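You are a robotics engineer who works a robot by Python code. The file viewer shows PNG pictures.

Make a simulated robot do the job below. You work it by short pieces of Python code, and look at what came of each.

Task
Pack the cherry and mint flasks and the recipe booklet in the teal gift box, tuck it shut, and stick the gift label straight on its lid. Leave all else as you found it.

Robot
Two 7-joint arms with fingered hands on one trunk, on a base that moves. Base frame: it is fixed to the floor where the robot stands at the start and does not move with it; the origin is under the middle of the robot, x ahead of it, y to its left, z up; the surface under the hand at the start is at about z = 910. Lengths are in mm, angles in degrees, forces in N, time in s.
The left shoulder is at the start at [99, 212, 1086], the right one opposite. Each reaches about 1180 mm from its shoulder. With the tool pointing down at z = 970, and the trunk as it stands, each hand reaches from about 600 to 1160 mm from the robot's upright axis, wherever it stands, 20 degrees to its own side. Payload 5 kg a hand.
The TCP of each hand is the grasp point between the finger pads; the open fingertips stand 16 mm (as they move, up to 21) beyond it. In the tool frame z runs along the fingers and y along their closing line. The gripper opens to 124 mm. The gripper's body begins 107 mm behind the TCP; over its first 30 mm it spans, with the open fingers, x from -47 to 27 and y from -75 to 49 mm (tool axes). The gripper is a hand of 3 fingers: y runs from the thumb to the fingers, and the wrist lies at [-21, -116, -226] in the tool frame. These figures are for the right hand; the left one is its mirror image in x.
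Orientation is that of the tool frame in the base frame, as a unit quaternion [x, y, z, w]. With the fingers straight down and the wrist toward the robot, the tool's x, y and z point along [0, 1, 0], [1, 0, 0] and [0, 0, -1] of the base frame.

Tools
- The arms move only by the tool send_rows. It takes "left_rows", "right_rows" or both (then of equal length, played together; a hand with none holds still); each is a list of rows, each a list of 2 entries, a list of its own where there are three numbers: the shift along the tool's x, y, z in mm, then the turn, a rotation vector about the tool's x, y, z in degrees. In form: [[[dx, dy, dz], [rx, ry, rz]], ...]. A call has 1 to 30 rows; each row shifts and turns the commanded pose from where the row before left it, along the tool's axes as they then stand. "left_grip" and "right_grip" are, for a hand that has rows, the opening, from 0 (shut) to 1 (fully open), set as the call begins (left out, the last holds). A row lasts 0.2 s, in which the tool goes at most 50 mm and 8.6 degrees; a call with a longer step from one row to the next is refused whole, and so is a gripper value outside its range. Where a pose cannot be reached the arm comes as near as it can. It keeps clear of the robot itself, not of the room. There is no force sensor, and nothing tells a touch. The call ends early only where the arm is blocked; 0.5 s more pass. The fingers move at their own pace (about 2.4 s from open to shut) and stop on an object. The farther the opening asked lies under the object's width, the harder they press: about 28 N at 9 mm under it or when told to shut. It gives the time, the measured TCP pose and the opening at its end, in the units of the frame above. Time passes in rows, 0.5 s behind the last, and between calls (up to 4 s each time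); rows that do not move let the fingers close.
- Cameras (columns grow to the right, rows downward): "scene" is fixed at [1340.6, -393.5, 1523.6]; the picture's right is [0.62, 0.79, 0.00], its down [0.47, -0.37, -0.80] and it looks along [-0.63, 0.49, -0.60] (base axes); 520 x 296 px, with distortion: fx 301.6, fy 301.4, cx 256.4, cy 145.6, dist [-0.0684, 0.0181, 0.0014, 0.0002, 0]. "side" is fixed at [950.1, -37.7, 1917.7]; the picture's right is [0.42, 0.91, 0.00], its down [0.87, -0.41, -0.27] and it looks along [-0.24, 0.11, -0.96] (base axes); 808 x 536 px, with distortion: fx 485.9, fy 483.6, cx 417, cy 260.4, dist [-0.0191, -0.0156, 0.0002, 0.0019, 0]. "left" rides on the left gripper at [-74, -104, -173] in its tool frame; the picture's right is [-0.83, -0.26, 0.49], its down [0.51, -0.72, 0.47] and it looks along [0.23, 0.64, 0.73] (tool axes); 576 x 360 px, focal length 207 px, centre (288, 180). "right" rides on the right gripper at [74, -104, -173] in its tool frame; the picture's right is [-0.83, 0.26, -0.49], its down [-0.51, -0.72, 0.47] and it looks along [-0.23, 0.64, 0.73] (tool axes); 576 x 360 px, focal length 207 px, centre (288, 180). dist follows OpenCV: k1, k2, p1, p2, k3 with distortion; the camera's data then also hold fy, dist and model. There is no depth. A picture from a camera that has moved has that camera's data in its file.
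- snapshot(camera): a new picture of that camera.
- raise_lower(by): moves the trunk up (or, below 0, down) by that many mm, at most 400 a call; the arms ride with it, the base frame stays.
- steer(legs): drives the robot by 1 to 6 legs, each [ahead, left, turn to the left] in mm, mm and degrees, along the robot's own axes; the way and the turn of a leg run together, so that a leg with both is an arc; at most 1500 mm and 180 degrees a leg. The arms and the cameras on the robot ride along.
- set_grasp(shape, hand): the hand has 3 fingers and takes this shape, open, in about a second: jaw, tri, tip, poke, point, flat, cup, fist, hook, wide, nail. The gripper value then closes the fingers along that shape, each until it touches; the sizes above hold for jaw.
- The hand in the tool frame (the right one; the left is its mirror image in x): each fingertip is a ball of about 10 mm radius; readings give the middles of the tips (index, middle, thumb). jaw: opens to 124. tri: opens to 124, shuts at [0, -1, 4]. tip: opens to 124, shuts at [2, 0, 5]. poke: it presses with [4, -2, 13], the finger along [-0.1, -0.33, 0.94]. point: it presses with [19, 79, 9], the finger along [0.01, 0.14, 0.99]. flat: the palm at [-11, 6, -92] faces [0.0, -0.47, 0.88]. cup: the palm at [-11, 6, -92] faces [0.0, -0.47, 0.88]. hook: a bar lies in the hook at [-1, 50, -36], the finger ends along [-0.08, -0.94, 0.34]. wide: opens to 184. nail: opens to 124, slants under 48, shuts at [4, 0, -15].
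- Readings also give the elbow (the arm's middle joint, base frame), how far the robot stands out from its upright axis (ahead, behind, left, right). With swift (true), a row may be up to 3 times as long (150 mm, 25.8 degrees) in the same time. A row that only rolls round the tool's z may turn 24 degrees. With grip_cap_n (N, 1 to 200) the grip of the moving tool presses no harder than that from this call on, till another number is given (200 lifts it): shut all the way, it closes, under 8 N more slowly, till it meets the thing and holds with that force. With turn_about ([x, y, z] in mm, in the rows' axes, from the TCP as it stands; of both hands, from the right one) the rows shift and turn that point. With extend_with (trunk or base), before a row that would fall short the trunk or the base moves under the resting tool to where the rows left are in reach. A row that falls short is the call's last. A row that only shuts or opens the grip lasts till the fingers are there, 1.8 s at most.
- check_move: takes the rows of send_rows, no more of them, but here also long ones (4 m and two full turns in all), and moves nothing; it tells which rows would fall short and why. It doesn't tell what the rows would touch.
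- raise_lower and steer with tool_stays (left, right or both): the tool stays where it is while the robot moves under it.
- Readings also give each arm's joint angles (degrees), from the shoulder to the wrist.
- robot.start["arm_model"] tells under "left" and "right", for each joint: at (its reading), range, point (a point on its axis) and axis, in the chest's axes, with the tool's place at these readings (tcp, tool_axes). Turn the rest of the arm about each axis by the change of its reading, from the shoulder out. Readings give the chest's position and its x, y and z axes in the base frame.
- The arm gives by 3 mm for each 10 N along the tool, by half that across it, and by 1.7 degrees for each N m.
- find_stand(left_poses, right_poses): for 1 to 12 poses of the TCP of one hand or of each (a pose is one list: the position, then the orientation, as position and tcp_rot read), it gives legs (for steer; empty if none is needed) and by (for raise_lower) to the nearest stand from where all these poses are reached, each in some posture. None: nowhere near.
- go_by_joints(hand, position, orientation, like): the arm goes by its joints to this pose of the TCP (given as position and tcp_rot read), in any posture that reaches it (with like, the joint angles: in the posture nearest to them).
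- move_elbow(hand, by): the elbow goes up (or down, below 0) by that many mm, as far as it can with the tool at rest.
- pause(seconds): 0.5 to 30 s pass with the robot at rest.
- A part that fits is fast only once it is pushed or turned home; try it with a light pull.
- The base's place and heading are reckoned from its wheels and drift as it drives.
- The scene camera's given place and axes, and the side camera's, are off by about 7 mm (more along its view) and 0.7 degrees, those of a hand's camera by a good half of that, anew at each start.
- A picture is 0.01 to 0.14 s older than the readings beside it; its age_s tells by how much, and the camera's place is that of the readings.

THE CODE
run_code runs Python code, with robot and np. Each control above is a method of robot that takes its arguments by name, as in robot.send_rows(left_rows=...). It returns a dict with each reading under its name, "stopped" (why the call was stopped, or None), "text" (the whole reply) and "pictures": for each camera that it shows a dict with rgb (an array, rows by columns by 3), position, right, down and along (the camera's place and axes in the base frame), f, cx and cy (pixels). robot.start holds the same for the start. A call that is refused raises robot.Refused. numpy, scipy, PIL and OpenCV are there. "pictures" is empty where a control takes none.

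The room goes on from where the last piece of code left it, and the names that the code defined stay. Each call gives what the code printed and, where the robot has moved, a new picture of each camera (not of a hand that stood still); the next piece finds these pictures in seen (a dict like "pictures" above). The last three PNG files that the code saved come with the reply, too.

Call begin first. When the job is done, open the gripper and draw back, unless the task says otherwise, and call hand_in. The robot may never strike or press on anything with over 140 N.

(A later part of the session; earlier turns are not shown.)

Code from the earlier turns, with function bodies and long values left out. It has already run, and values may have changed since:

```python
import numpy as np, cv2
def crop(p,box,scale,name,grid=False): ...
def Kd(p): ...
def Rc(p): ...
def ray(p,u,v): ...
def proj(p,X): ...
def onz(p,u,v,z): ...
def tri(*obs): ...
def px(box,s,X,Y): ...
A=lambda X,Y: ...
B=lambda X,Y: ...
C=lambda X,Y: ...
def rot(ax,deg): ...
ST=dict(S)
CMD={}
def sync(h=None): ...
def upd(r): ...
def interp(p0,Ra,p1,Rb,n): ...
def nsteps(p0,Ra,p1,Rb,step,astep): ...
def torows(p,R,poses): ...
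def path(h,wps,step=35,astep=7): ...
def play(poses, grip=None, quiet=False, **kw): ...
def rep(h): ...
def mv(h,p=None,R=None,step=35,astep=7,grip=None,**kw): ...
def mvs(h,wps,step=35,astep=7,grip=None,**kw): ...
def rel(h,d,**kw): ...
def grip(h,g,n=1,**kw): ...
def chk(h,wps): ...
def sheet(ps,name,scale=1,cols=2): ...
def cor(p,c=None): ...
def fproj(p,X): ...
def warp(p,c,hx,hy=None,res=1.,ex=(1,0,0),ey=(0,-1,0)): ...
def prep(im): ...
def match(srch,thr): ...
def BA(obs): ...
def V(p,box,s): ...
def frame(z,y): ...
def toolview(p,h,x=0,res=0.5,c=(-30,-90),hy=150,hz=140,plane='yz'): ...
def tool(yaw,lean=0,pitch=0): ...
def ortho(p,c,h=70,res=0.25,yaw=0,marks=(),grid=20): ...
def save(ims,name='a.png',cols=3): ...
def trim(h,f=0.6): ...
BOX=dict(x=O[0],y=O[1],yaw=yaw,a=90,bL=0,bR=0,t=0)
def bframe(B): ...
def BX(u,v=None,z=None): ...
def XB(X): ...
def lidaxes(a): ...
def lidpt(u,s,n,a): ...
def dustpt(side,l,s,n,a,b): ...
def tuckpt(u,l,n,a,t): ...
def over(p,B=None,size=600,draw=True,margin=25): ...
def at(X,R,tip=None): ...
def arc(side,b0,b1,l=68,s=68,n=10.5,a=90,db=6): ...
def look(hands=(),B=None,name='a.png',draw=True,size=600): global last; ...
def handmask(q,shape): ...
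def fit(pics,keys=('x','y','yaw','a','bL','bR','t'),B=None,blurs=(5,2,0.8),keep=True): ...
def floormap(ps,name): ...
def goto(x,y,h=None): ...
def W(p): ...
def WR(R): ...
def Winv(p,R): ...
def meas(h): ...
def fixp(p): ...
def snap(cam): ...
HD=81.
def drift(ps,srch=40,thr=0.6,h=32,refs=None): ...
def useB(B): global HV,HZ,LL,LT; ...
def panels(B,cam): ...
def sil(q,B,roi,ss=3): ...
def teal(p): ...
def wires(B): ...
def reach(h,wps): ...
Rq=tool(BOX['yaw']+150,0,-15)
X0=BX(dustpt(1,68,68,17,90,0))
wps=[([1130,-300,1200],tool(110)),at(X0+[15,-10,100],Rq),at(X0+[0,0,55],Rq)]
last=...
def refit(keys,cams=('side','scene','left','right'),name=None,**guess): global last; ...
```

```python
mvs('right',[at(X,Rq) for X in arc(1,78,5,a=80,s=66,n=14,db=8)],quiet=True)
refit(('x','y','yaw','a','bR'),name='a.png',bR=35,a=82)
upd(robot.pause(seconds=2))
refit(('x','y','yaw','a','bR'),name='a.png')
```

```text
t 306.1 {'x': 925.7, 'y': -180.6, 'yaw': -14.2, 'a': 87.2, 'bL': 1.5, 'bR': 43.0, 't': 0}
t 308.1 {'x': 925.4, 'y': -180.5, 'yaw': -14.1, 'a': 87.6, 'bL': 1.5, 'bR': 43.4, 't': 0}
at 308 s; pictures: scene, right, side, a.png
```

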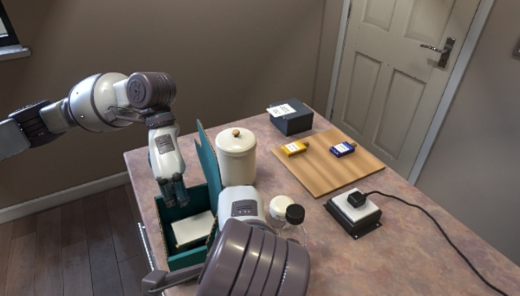

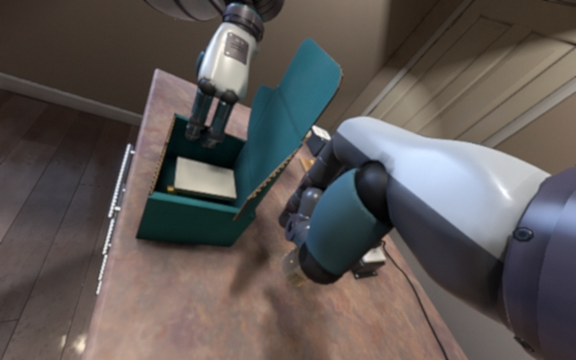

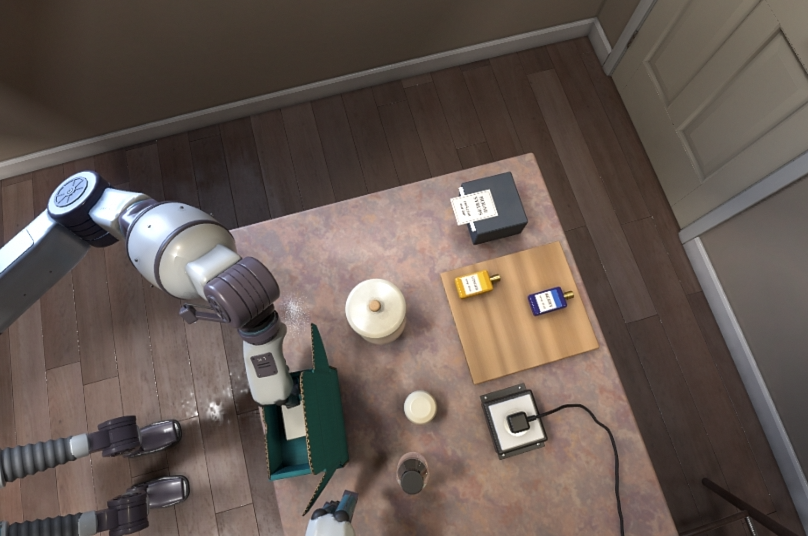

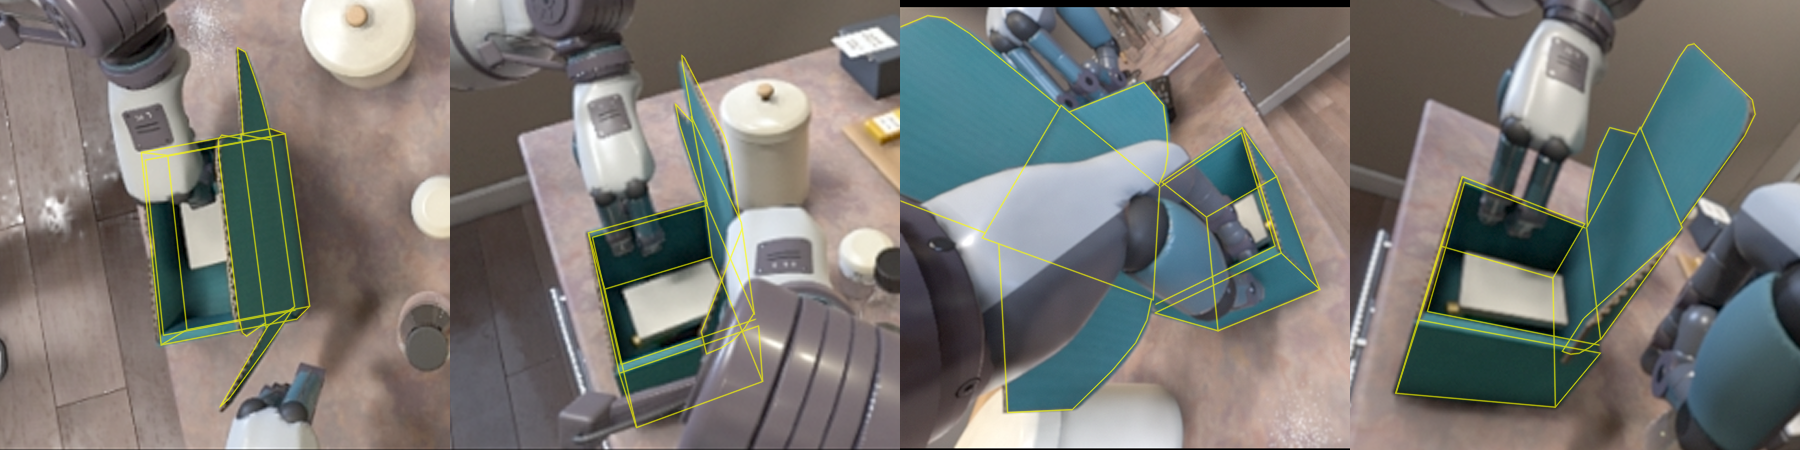

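```python
mvs('right',[at(BX(dustpt(1,68,66,30,88,10)),Rq)],quiet=True)
grip('left',0.0,n=2,grip_cap_n=28,quiet=True)
mv('left',CMD['left'][0]+[0,0,1.5],tool(-1.5),astep=1.5)
rel('left',[0,0,-4.5],step=2)
refit(('x','y','yaw','a','bR'),yaw=-9,y=-172,x=921)
mvs('right',[at(X,Rq) for X in arc(1,25,75,a=86,s=66,n=11)],quiet=True)
refit(('x','y','yaw','a','bR'),name='a.png',bR=70,a=82)
mvs('right',[at(X,Rq) for X in arc(1,75,105,a=84,s=66,n=11)],quiet=True)
refit(('x','y','yaw','a','bR'),name='b.png',bR=100)
rep('left'); rep('right')
```

```text
left t 310.9 pos [ 824.8 -245.4  989.5] err [1.1 0.3 1. ] aerr [ 0.2 -0.2 -0.4] w 3.5 J [119.3, 41.6, -64.0, 93.0, 104.9, -79.6, -30.8] elb [347.9, -465.9, 1056.3]
left t 311.8 pos [ 824.9 -247.9  989.3] err [ 1.2 -2.2  5.3] aerr [ 0.2 -0.3 -0.5] w 3.1 J [119.1, 41.6, -63.9, 93.0, 104.9, -79.5, -30.9] elb [346.6, -467.3, 1052.3]
t 311.8 {'x': 910.7, 'y': -161.0, 'yaw': -1.8, 'a': 88.8, 'bL': 1.5, 'bR': 39.7, 't': 0}
t 314.1 {'x': 906.7, 'y': -157.3, 'yaw': 0.0, 'a': 84.4, 'bL': 1.5, 'bR': 77.8, 't': 0}
t 315.6 {'x': 904.7, 'y': -156.0, 'yaw': 1.1, 'a': 87.3, 'bL': 1.5, 'bR': 118.2, 't': 0}
left t 315.6 pos [ 824.2 -244.8  988.4] err [0.4 0.8 4.4] aerr [ 0.3 -0.3 -0. ] w 3.9 J [119.1, 41.7, -63.9, 93.1, 104.6, -79.3, -30.7] elb [345.1, -465.6, 1054.1]
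right t 315.6 pos [ 983.3 -231.8 1068.8] err [ 0.4 -0.3  0.8] aerr [ 0.2  0.1 -0. ] w 0.1 J [125.4, 43.5, -67.9, 94.8, 102.3, -60.5, -13.1] elb [1358.1, -610.3, 1092.2]
at 316 s; pictures: scene, right, left, side, a.png, b.png
```

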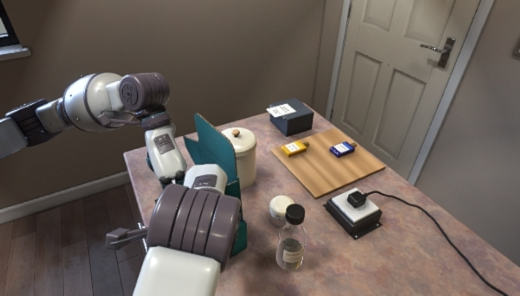

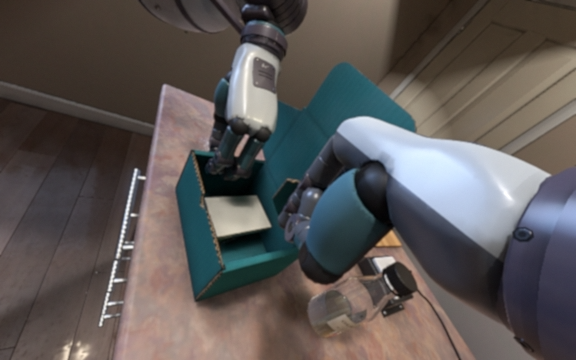

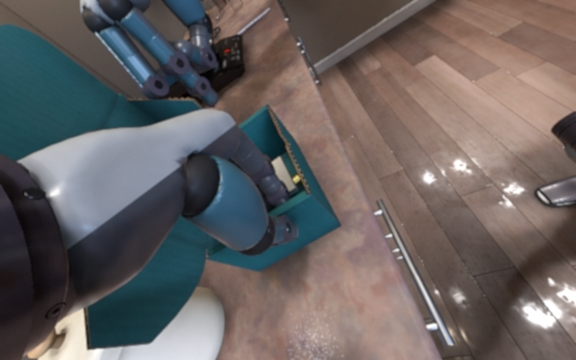

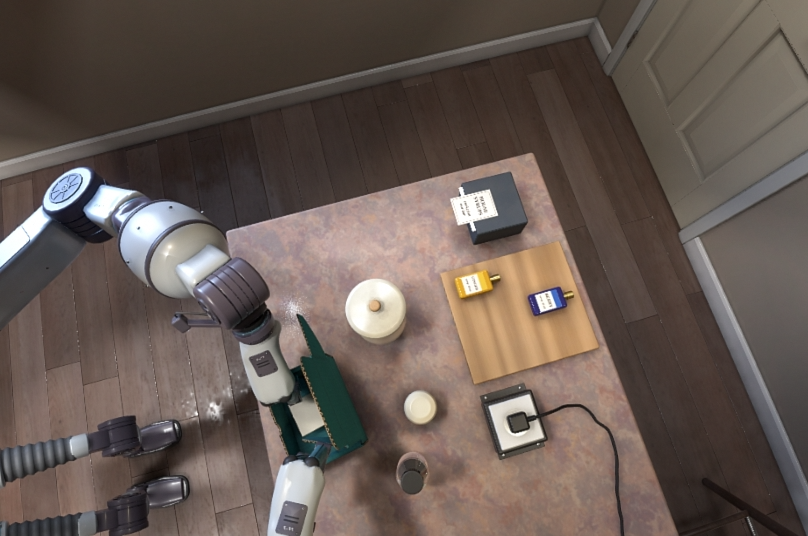

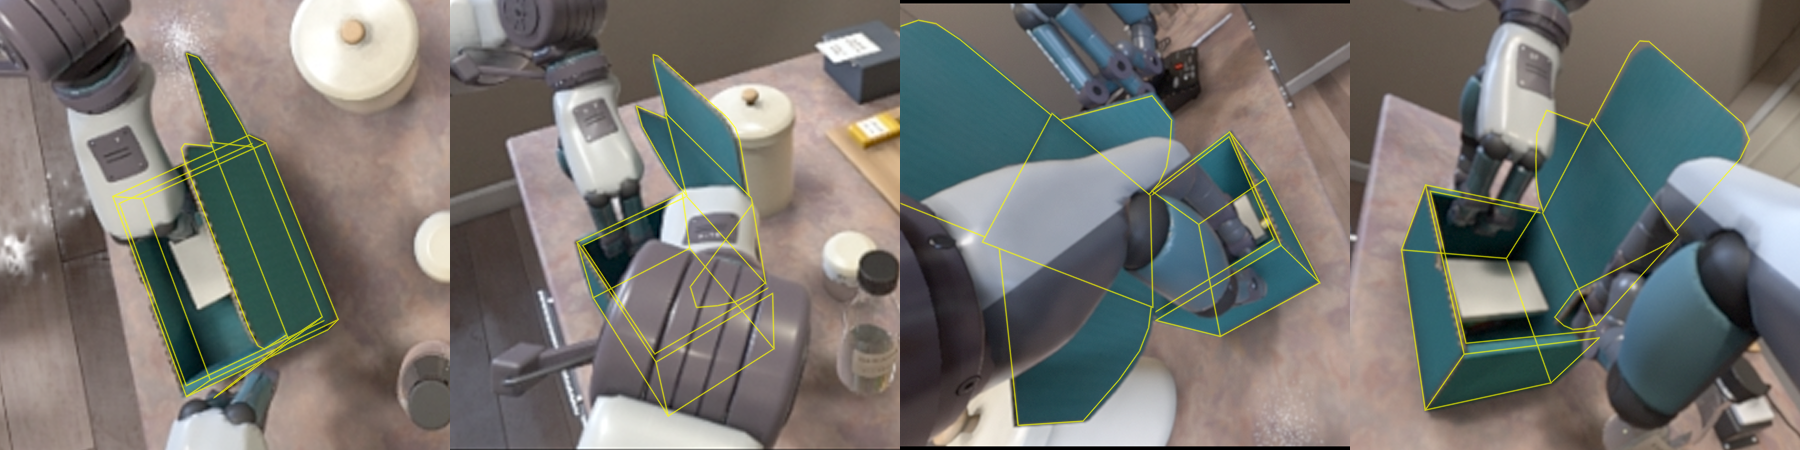

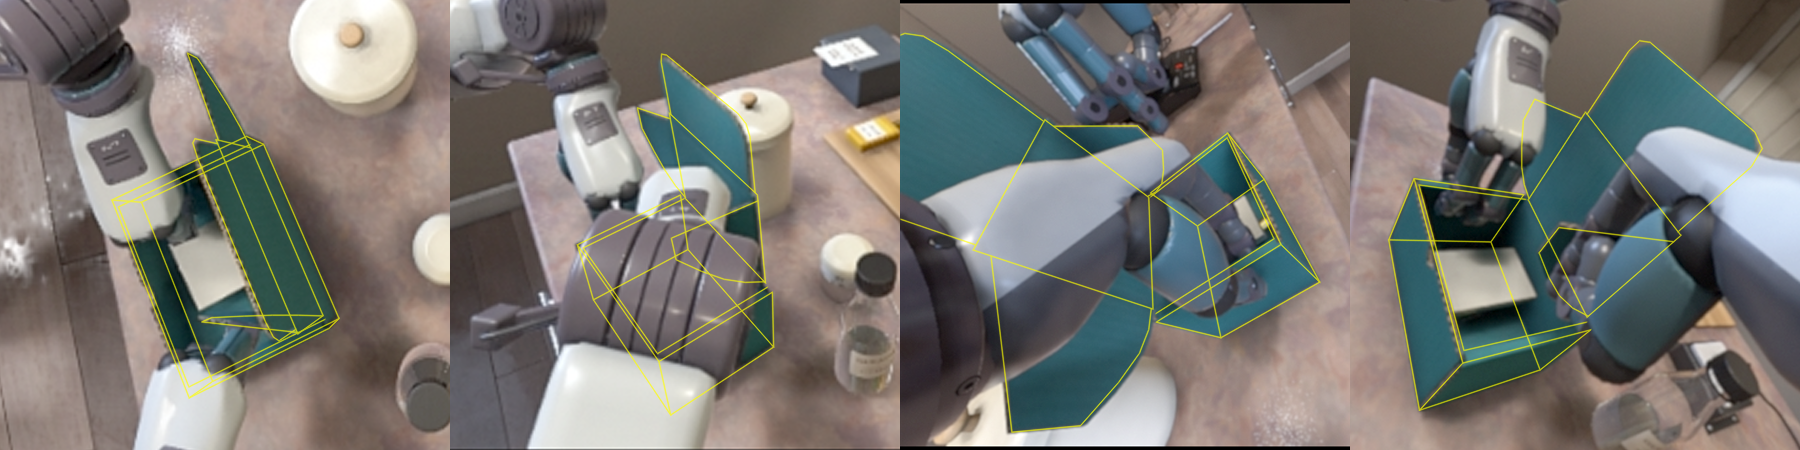

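```python
mvs('right',[at(X,Rq) for X in arc(1,105,45,a=87,s=66,n=14,db=8)]+[at(BX(170,-110,200),Rq)],quiet=True)
upd(robot.pause(seconds=1))
refit(('x','y','yaw','a','bR'),name='a.png',bR=85)
```

```text
t 319.3 {'x': 904.1, 'y': -156.2, 'yaw': 1.0, 'a': 91.5, 'bL': 1.5, 'bR': 75.5, 't': 0}
at 319 s; pictures: scene, right, side, a.png
```

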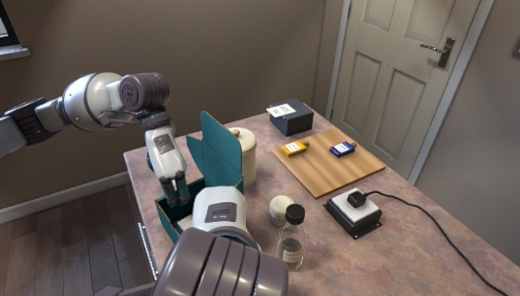

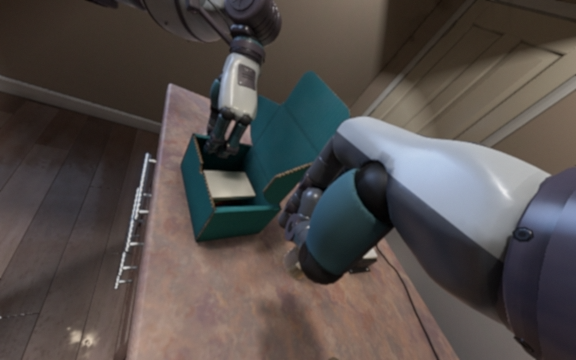

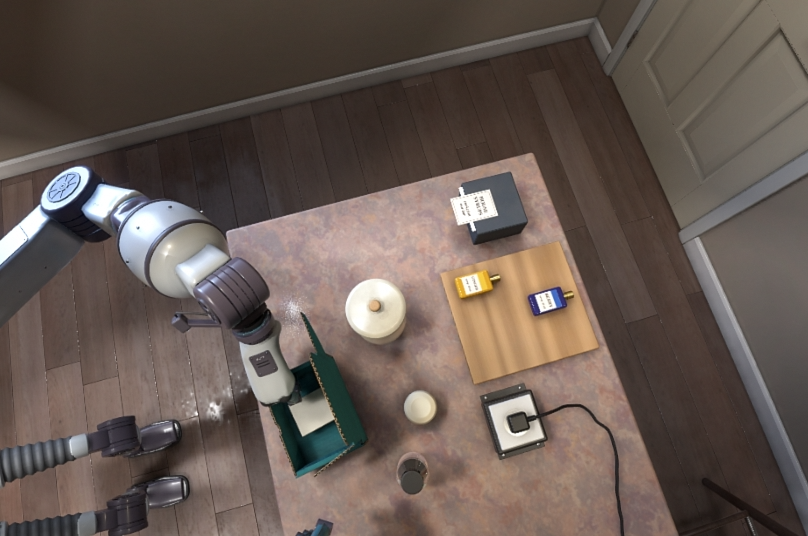

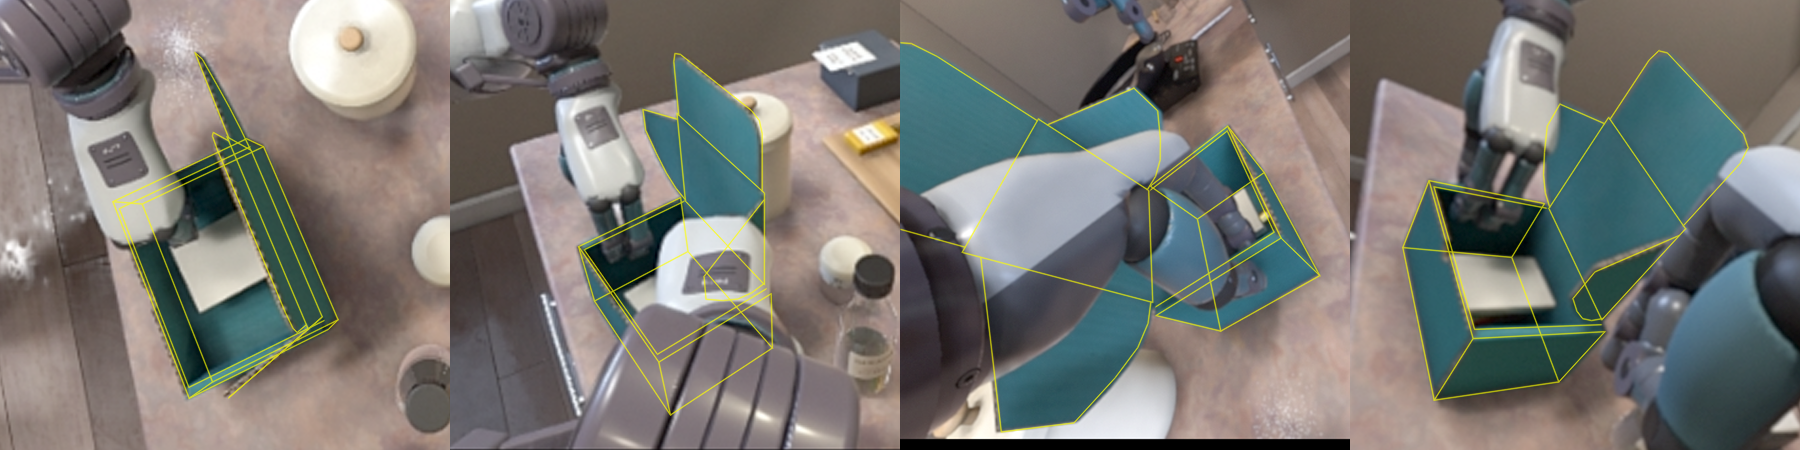

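```python
Rq2=tool(BOX['yaw']+125,0,-3)
Xs=BX(dustpt(1,70,76,-20,91,76))
wps=[at(BX(150,-120,240),Rq2),at(Xs+[0,-8,65],Rq2),at(Xs,Rq2)]
if reach('right',wps):
    mvs('right',wps,step=20)
    mvs('right',[at(X,Rq2) for X in arc(1,72,35,l=68,s=76,n=-11,a=91)],quiet=True)
    refit(('x','y','yaw','a','bR'),name='a.png',bR=35)
    mvs('right',[at(X,Rq2) for X in arc(1,35,75,l=70,s=76,n=-16,a=91,db=10)]+[at(Xs+[0,-15,70],Rq2),at(BX(200,-150,250),Rq)],quiet=True)
    refit(('x','y','yaw','a','bR'),name='b.png',bR=60)
```

```text
right t 322.4 pos [ 985.2 -227.1 1087. ] err [-0.3 -0.6 -0.6] aerr [-0.2 -0.1 -0. ] w 0.1 J [134.5, 39.5, -74.9, 94.0, 90.9, -70.7, 11.0] elb [1334.9, -587.4, 1152.7]
t 324.1 {'x': 905.3, 'y': -155.8, 'yaw': 0.9, 'a': 91.9, 'bL': 1.5, 'bR': 46.8, 't': 0}
t 327.0 {'x': 906.3, 'y': -157.3, 'yaw': 0.5, 'a': 91.3, 'bL': 1.5, 'bR': 59.8, 't': 0}
at 327 s; pictures: scene, right, side, a.png, b.png
```

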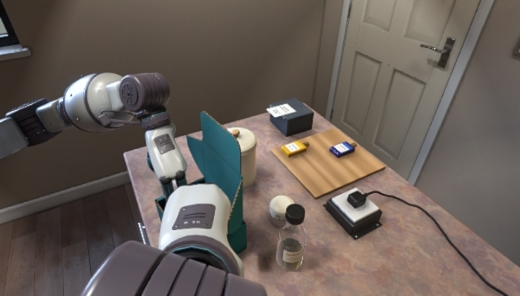

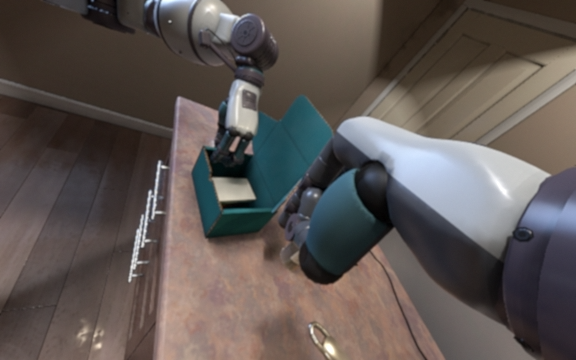

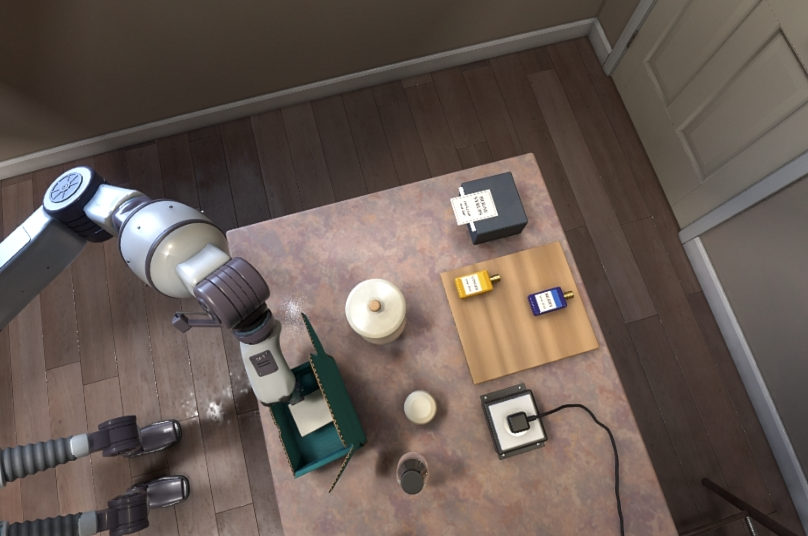

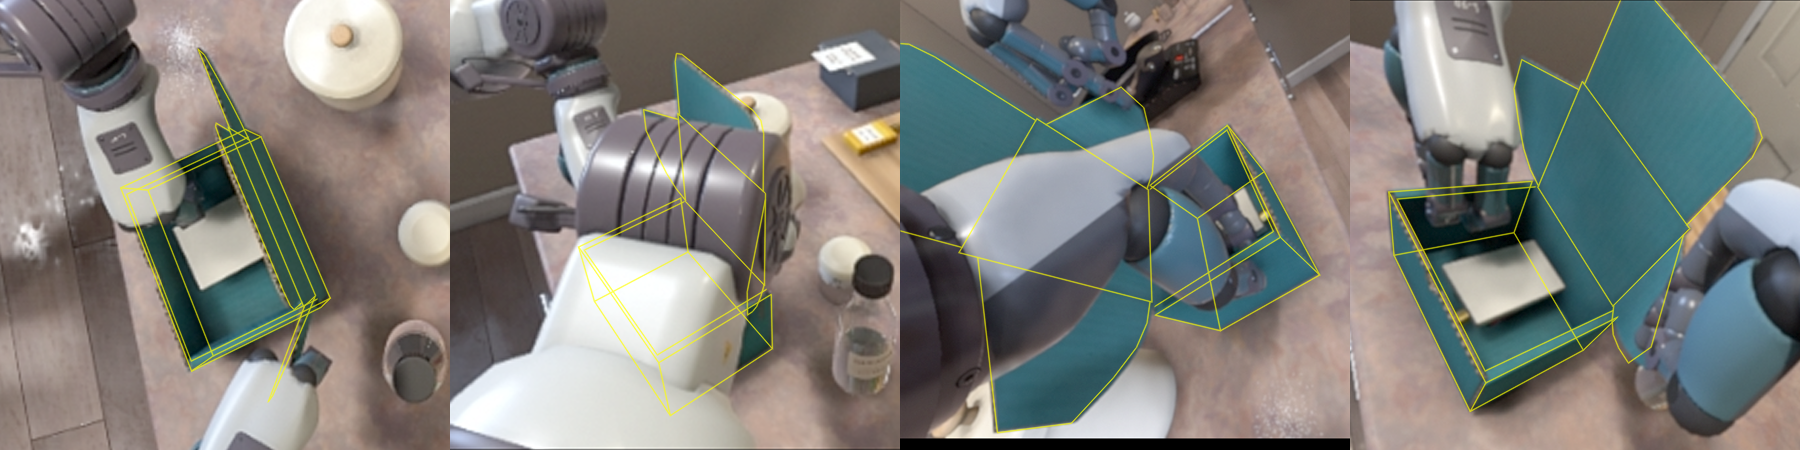

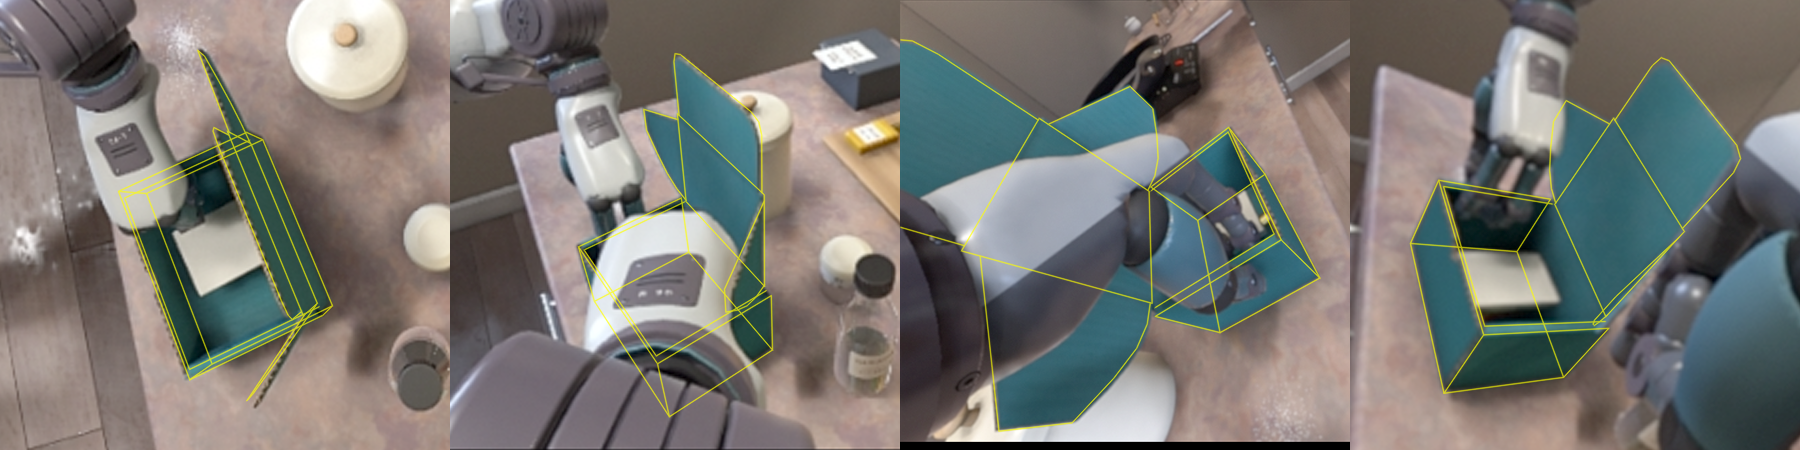

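```python
gp=XB(CMD['left'][0]); print(gp)
rel('left',[0,0,5.5],step=3,quiet=True)
BOX.update(x=920,y=-168,yaw=-8)
mv('left',BX(gp[0],gp[1],79.5),tool(-12),step=4,astep=1.5)
grip('left',0.25,n=4,quiet=True)
mvs('left',[(CMD['left'][0]+[0,0,60],None),(BX(-190,-120,230),tool(20))],step=20)
upd(robot.set_grasp(shape='jaw',hand='right')) if False else None
mv('right',BX(170,-230,250),tool(HD+25))
upd(robot.set_grasp(shape='jaw',hand='right'))
refit(('x','y','yaw','a','bR','bL'),name='a.png',bR=57)
```

```text
[-83.3 -87.6  74. ]
left t 329.6 pos [ 827.2 -244.2  989.7] err [ 1.9 -1.1  0.2] aerr [ 0.5 -0.2 -0.2] w 2.2 J [119.4, 39.1, -63.1, 89.0, 108.9, -84.3, -41.4] elb [364.9, -455.2, 1049.7]
left t 334.3 pos [ 716.3 -261.4 1138.3] err [ 1.1 -1.  -1.7] aerr [-0.  -0.3 -0.4] w 31.2 J [130.2, 51.3, -60.2, 96.5, 104.7, -85.8, -10.7] elb [277.2, -516.0, 1127.7]
right t 336.1 pos [1057.2 -417.3 1160.5] err [0.8 2.1 0.5] aerr [-0.1 -0.   0.1] w 0.1 J [143.8, 55.8, -70.1, 118.0, 92.2, -86.5, 39.5] elb [1420.3, -710.6, 1190.0]
t 337.0 {'x': 921.1, 'y': -168.6, 'yaw': -8.5, 'a': 90.2, 'bL': 1.8, 'bR': 53.5, 't': 0}
at 339 s; pictures: scene, right, left, side, a.png
```

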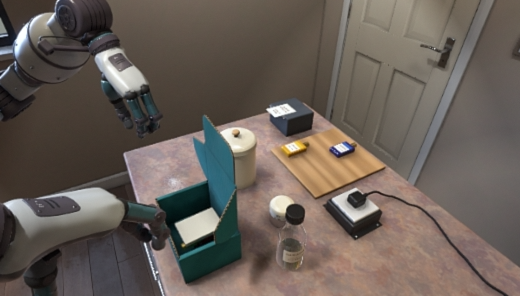

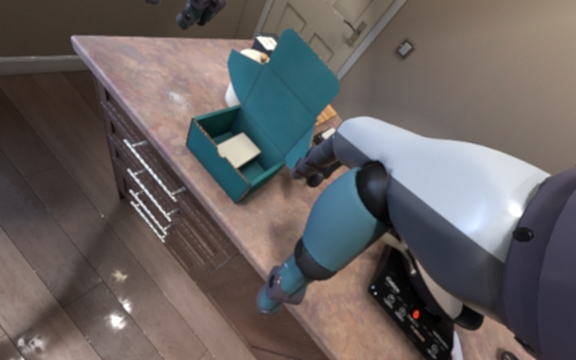

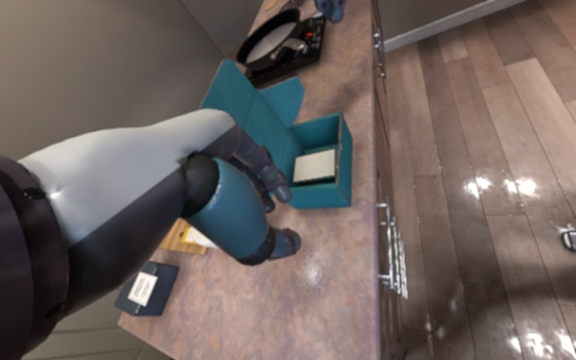

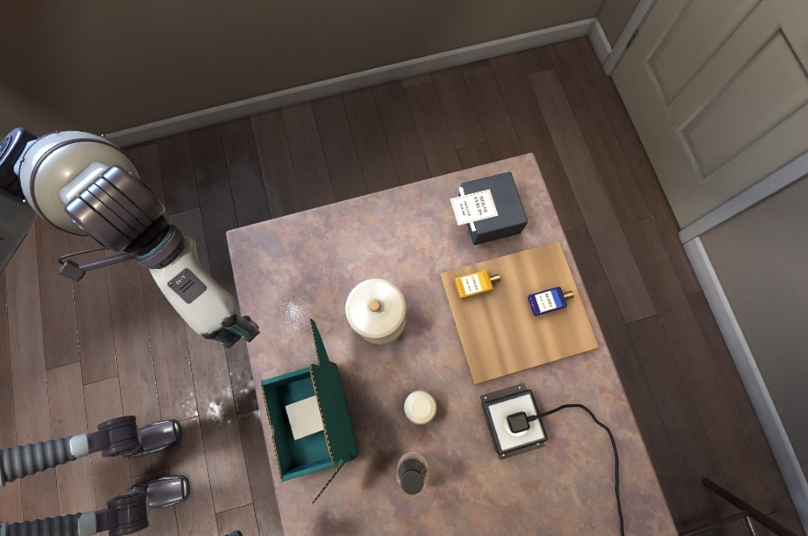

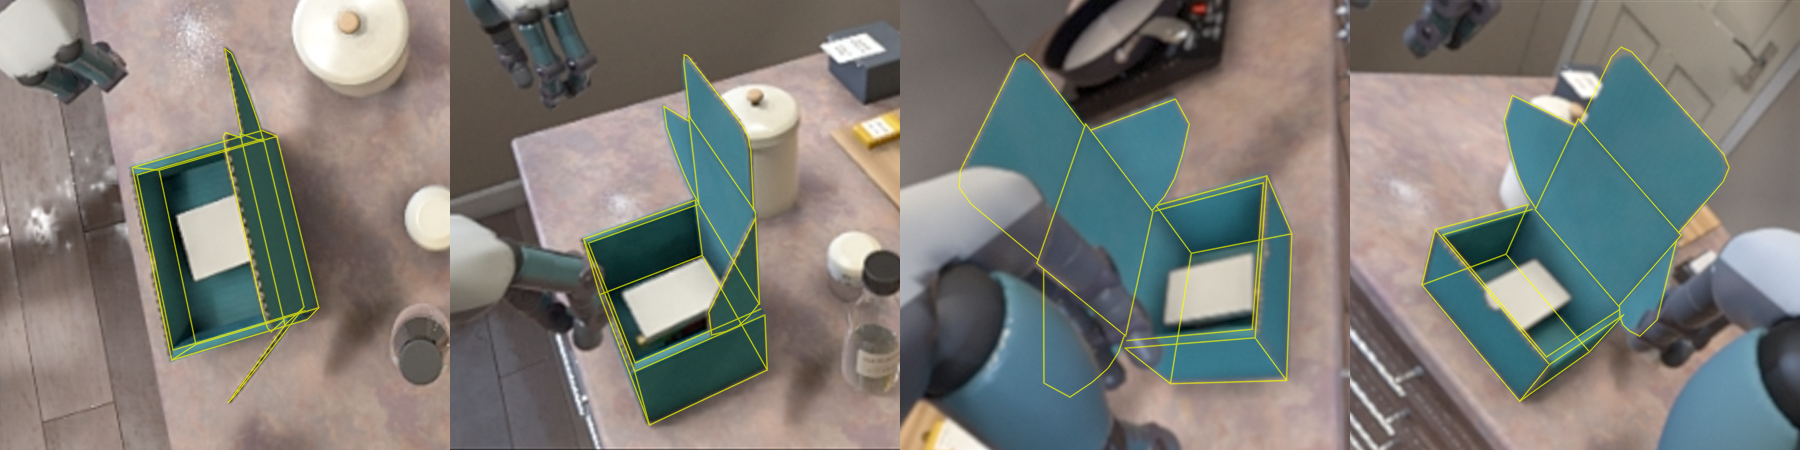

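```python
RR=tool(BOX['yaw']+90)
wps=[(BX(42,-150,190),RR),(BX(42,-124.5,125),RR)]
if reach('right',wps+[(BX(42,-124.5,76),RR)]):
    mvs('right',wps,grip=0.26); grip('right',0.26,n=3); trim('right')
    mv('right',BX(42,-124.5,80),step=10)
    grip('right',0.0,n=6,grip_cap_n=28); print(ST['right_fingertips'])
    rel('right',[0,0,-4.5],step=2)
upd(robot.set_grasp(shape='poke',hand='left')); print(ST['left_fingertips'])
refit(('x','y','yaw','a','bR','bL'),name='a.png')
```

```text
right t 343.3 pos [ 942.8 -297.1 1035.1] err [-1.5  0.9  0.1] aerr [-0.  -0.3  0. ] w 35.8 J [139.6, 36.4, -83.3, 111.9, 69.7, -89.5, 73.2] elb [1312.5, -576.4, 1180.4]
right t 344.8 pos [ 942.9 -297.2 1035.6] err [-1.4  0.8  0.6] aerr [-0.  -0.3  0. ] w 32.4 J [139.7, 36.4, -83.2, 112.0, 69.7, -89.6, 73.2] elb [1312.5, -576.4, 1180.4]
right t 346.3 pos [ 944.9 -299.4  990.8] err [ 0.6 -1.4  0.8] aerr [-0.1 -0.3  0. ] w 32.4 J [135.5, 37.3, -84.7, 114.3, 65.5, -87.8, 75.1] elb [1321.5, -578.8, 1158.0]
right t 348.4 pos [ 944.5 -298.1  989.4] err [ 0.3 -0.1 -0.6] aerr [0. 0. 0.] w 0.4 J [135.3, 37.3, -84.7, 114.2, 65.5, -87.6, 75.2] elb [1319.6, -579.1, 1153.2]
[[9.1, 6.8, 4.4], [-15.1, 7.7, 4.1], [1.0, -10.0, 2.2]]
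right t 349.2 pos [ 943.9 -299.5  988.5] err [-0.4 -1.6  3. ] aerr [ 0.1 -0.   0.1] w 0.4 J [135.1, 37.4, -84.7, 114.3, 65.2, -87.4, 75.2] elb [1319.6, -575.3, 1153.2]
[[-3.4, 6.6, 5.1], [12.8, -3.8, -51.3], [-15.9, -0.5, -44.1]]
t 350.8 {'x': 920.0, 'y': -167.5, 'yaw': -7.4, 'a': 90.4, 'bL': 0.6, 'bR': 57.8, 't': 0}
at 351 s; pictures: scene, right, left, side, a.png
```

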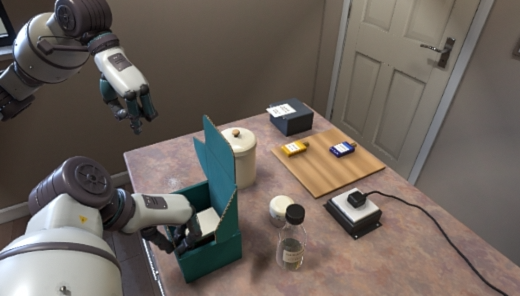

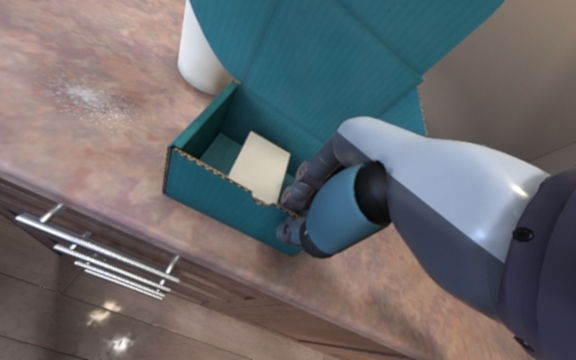

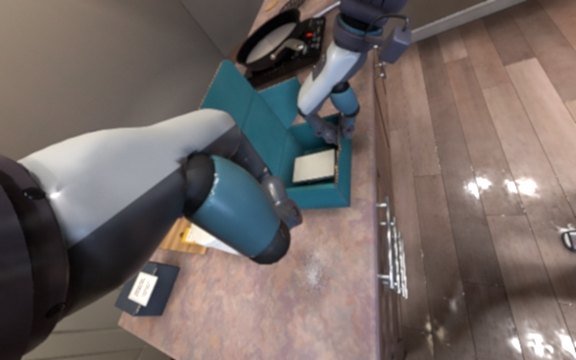

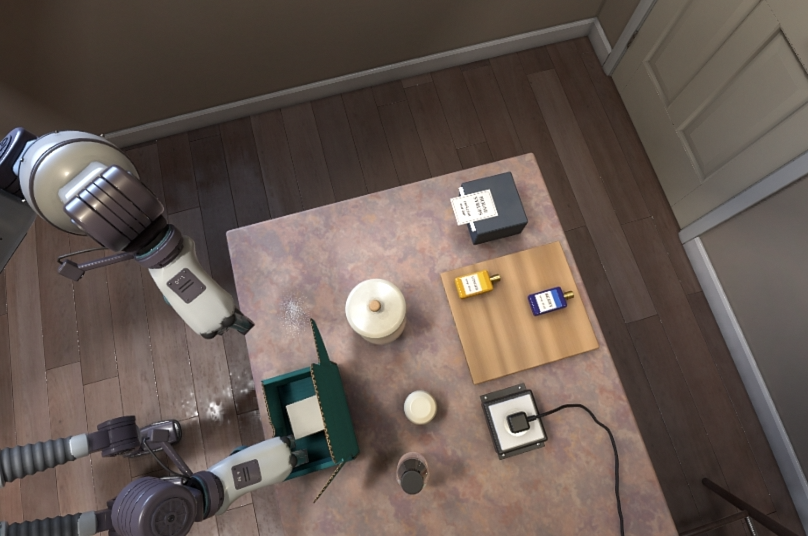

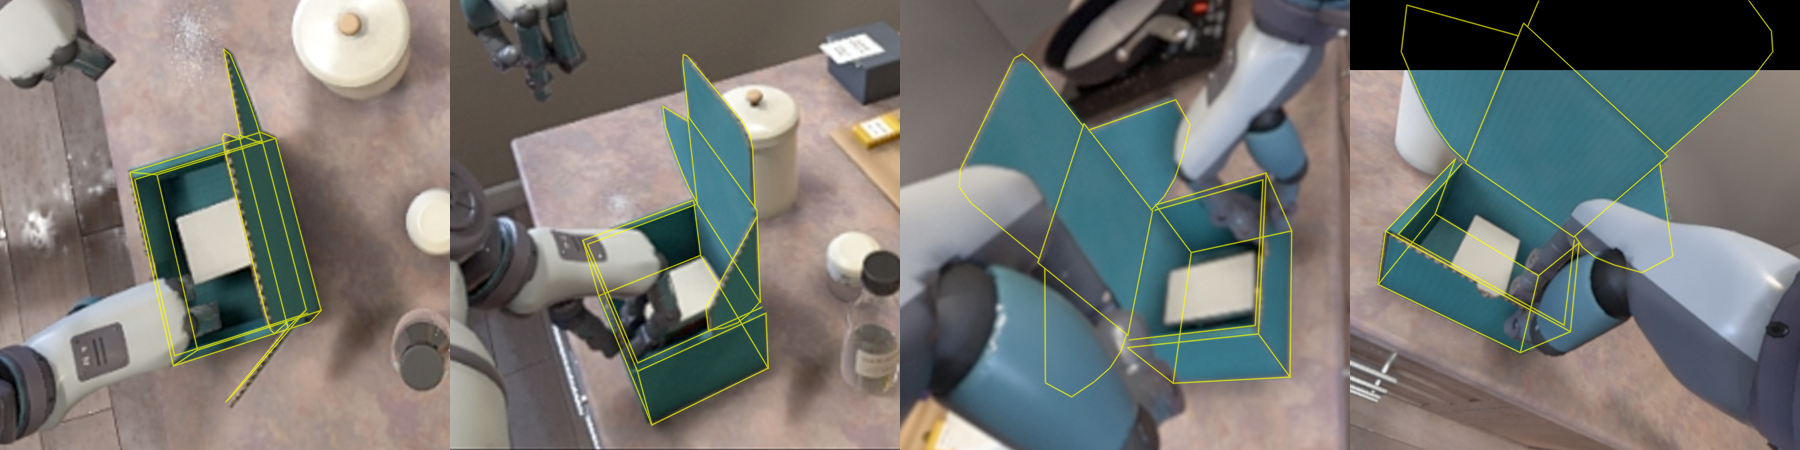

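```python
TIPL=np.array([-4,2.5,4.2])
RqL=tool(BOX['yaw']+30,0,-15)
X0=BX(dustpt(-1,68,68,17,90,0))
atl=lambda X,R:at(X,R,TIPL)
wps=[atl(X0+[-15,-10,95],RqL),atl(X0+[0,0,55],RqL)]
if reach('left',wps+[atl(X0,RqL)]+[atl(X,RqL) for X in arc(-1,0,100,db=30)]):
    mvs('left',wps); trim('left')
    mv('left',*atl(X0,RqL),step=12)
    mvs('left',[atl(X,RqL) for X in arc(-1,0,45,a=86,s=66,n=11)])
    refit(('x','y','yaw','a','bL'),name='a.png',bL=40,a=82)
    if abs(BOX['yaw']+8)<8:
        mvs('left',[atl(X,RqL) for X in arc(-1,48,84,a=86,s=66,n=11)])
        refit(('x','y','yaw','a','bL'),name='b.png',bL=85)
```

```text
left t 352.5 pos [ 775.  -130.7 1133.3] err [ 1.8 -1.1  0.9] aerr [-0.1 -0.4 -0.1] w 0.0 J [125.1, 43.0, -57.9, 80.6, 101.9, -71.6, -19.9] elb [335.4, -471.8, 1097.5]
left t 354.0 pos [ 772.2 -129.7 1075.8] err [-0.9 -0.1 -1.6] aerr [-0.1 -0.4 -0.1] w 0.0 J [119.6, 44.8, -58.0, 83.8, 100.6, -67.6, -21.1] elb [321.9, -482.7, 1066.8]
left t 356.0 pos [ 778.6 -191.8 1072.4] err [ 1.4  0.7 -0. ] aerr [-0.1 -0.4 -0.1] w 0.0 J [119.4, 50.0, -58.7, 95.6, 100.0, -65.4, -13.5] elb [290.1, -508.6, 1066.3]
t 356.0 {'x': 918.0, 'y': -169.0, 'yaw': -5.3, 'a': 81.3, 'bL': 38.9, 'bR': 57.8, 't': 0}
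left t 357.8 pos [ 812.9 -228.5 1071. ] err [ 1.3 -0.   0.4] aerr [ 0.2 -0.5  0.1] w 0.0 J [119.1, 49.5, -58.9, 101.8, 96.5, -63.8, -6.3] elb [291.3, -506.5, 1065.4]
t 357.8 {'x': 920.8, 'y': -167.4, 'yaw': -6.3, 'a': 76.9, 'bL': 83.0, 'bR': 57.8, 't': 0}
at 358 s; pictures: scene, left, side, a.png, b.png
```

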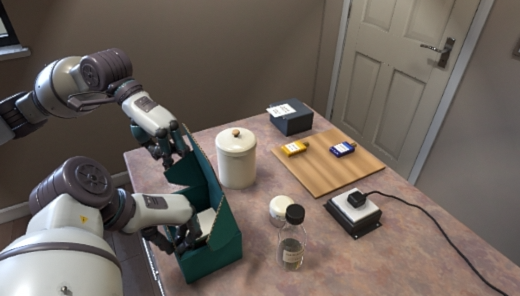

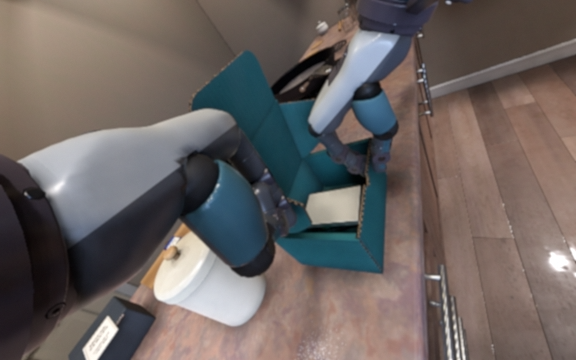

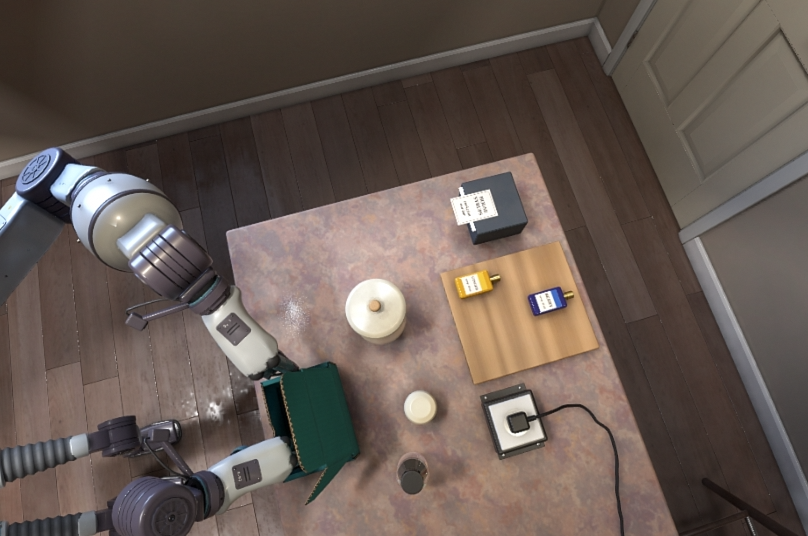

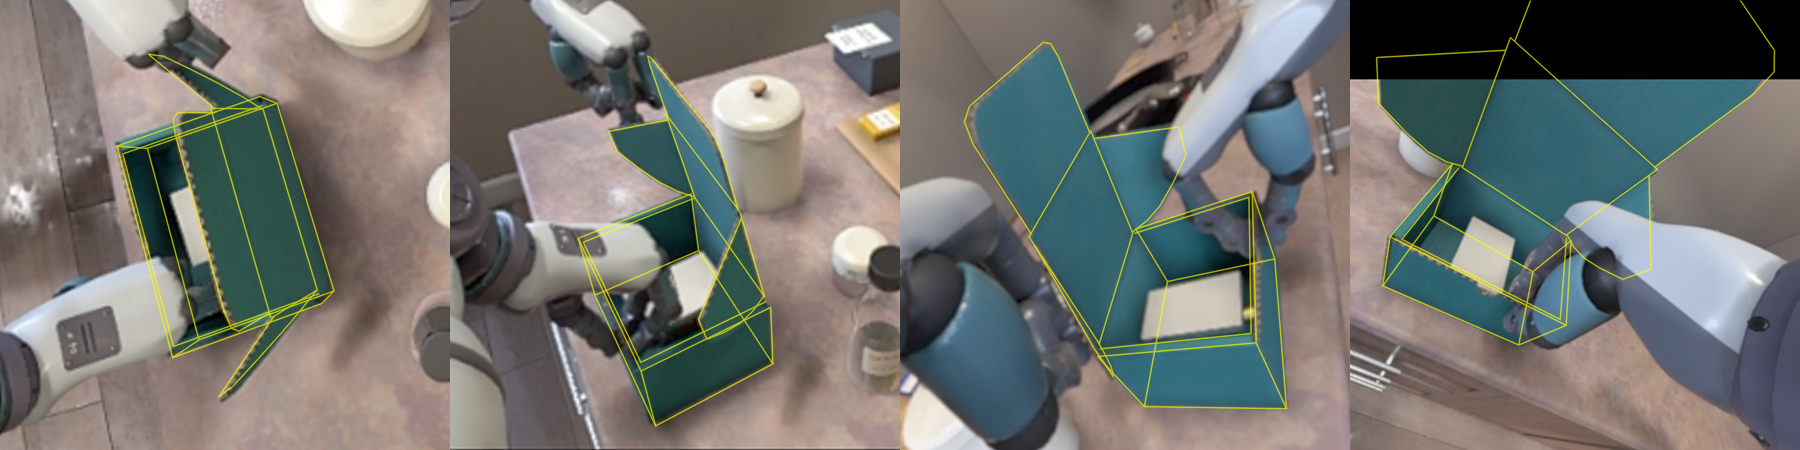

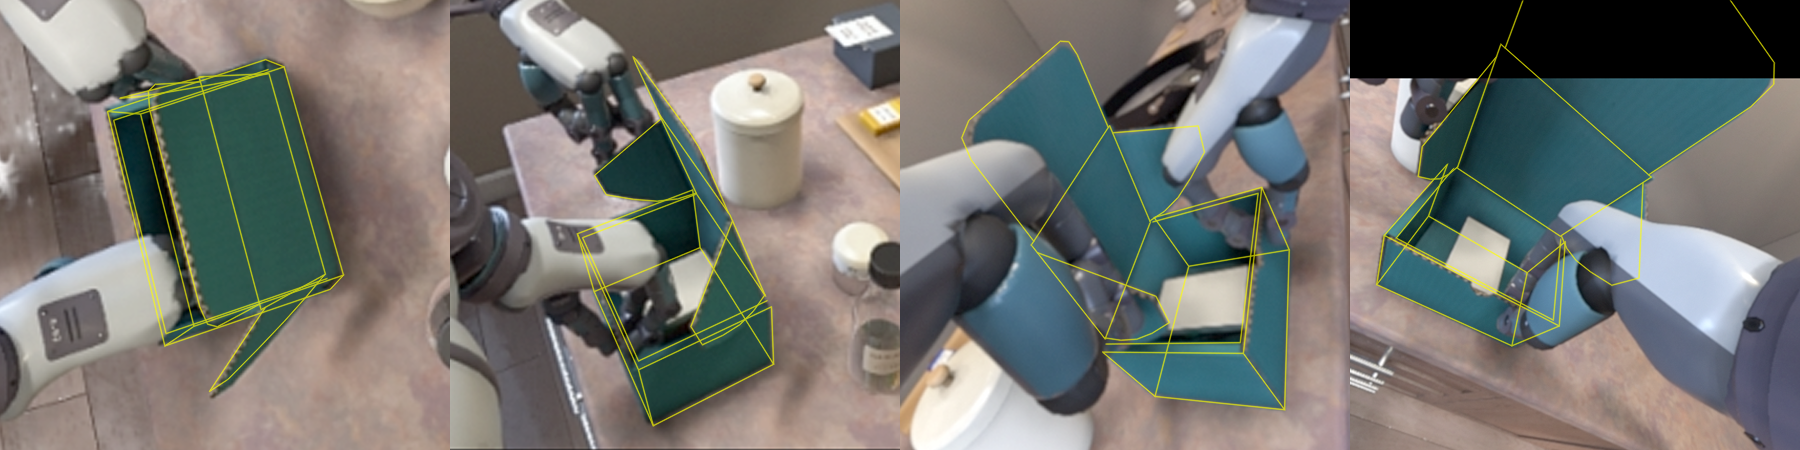

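```python
mvs('left',[atl(X,RqL) for X in arc(-1,84,91,a=86,s=66,n=11)],quiet=True)
mvs('left',[atl(X,RqL) for X in arc(-1,88,35,a=88,s=66,n=14,db=8)]+[atl(BX(-210,-90,200),RqL)],quiet=True)
rel('right',[0,0,4.5],step=3,quiet=True)
grip('right',0.25,n=4,quiet=True)
mvs('right',[(CMD['right'][0]+[0,0,45],None),(BX(60,-220,200),None)],step=20); trim('right'); trim('left')
refit(('x','y','yaw','a','bL','bR'),name='a.png',bL=55,a=87)
```

```text
right t 366.7 pos [ 955.6 -393.7 1109.2] err [-0.7 -1.1 -0.8] aerr [0. 0. 0.] w 31.6 J [144.3, 41.3, -77.0, 121.5, 78.5, -96.8, 76.8] elb [1341.0, -618.3, 1221.2]
t 366.7 {'x': 921.4, 'y': -167.8, 'yaw': -8.1, 'a': 87.0, 'bL': 61.5, 'bR': 54.9, 't': 0}
at 367 s; pictures: scene, right, left, side, a.png
```

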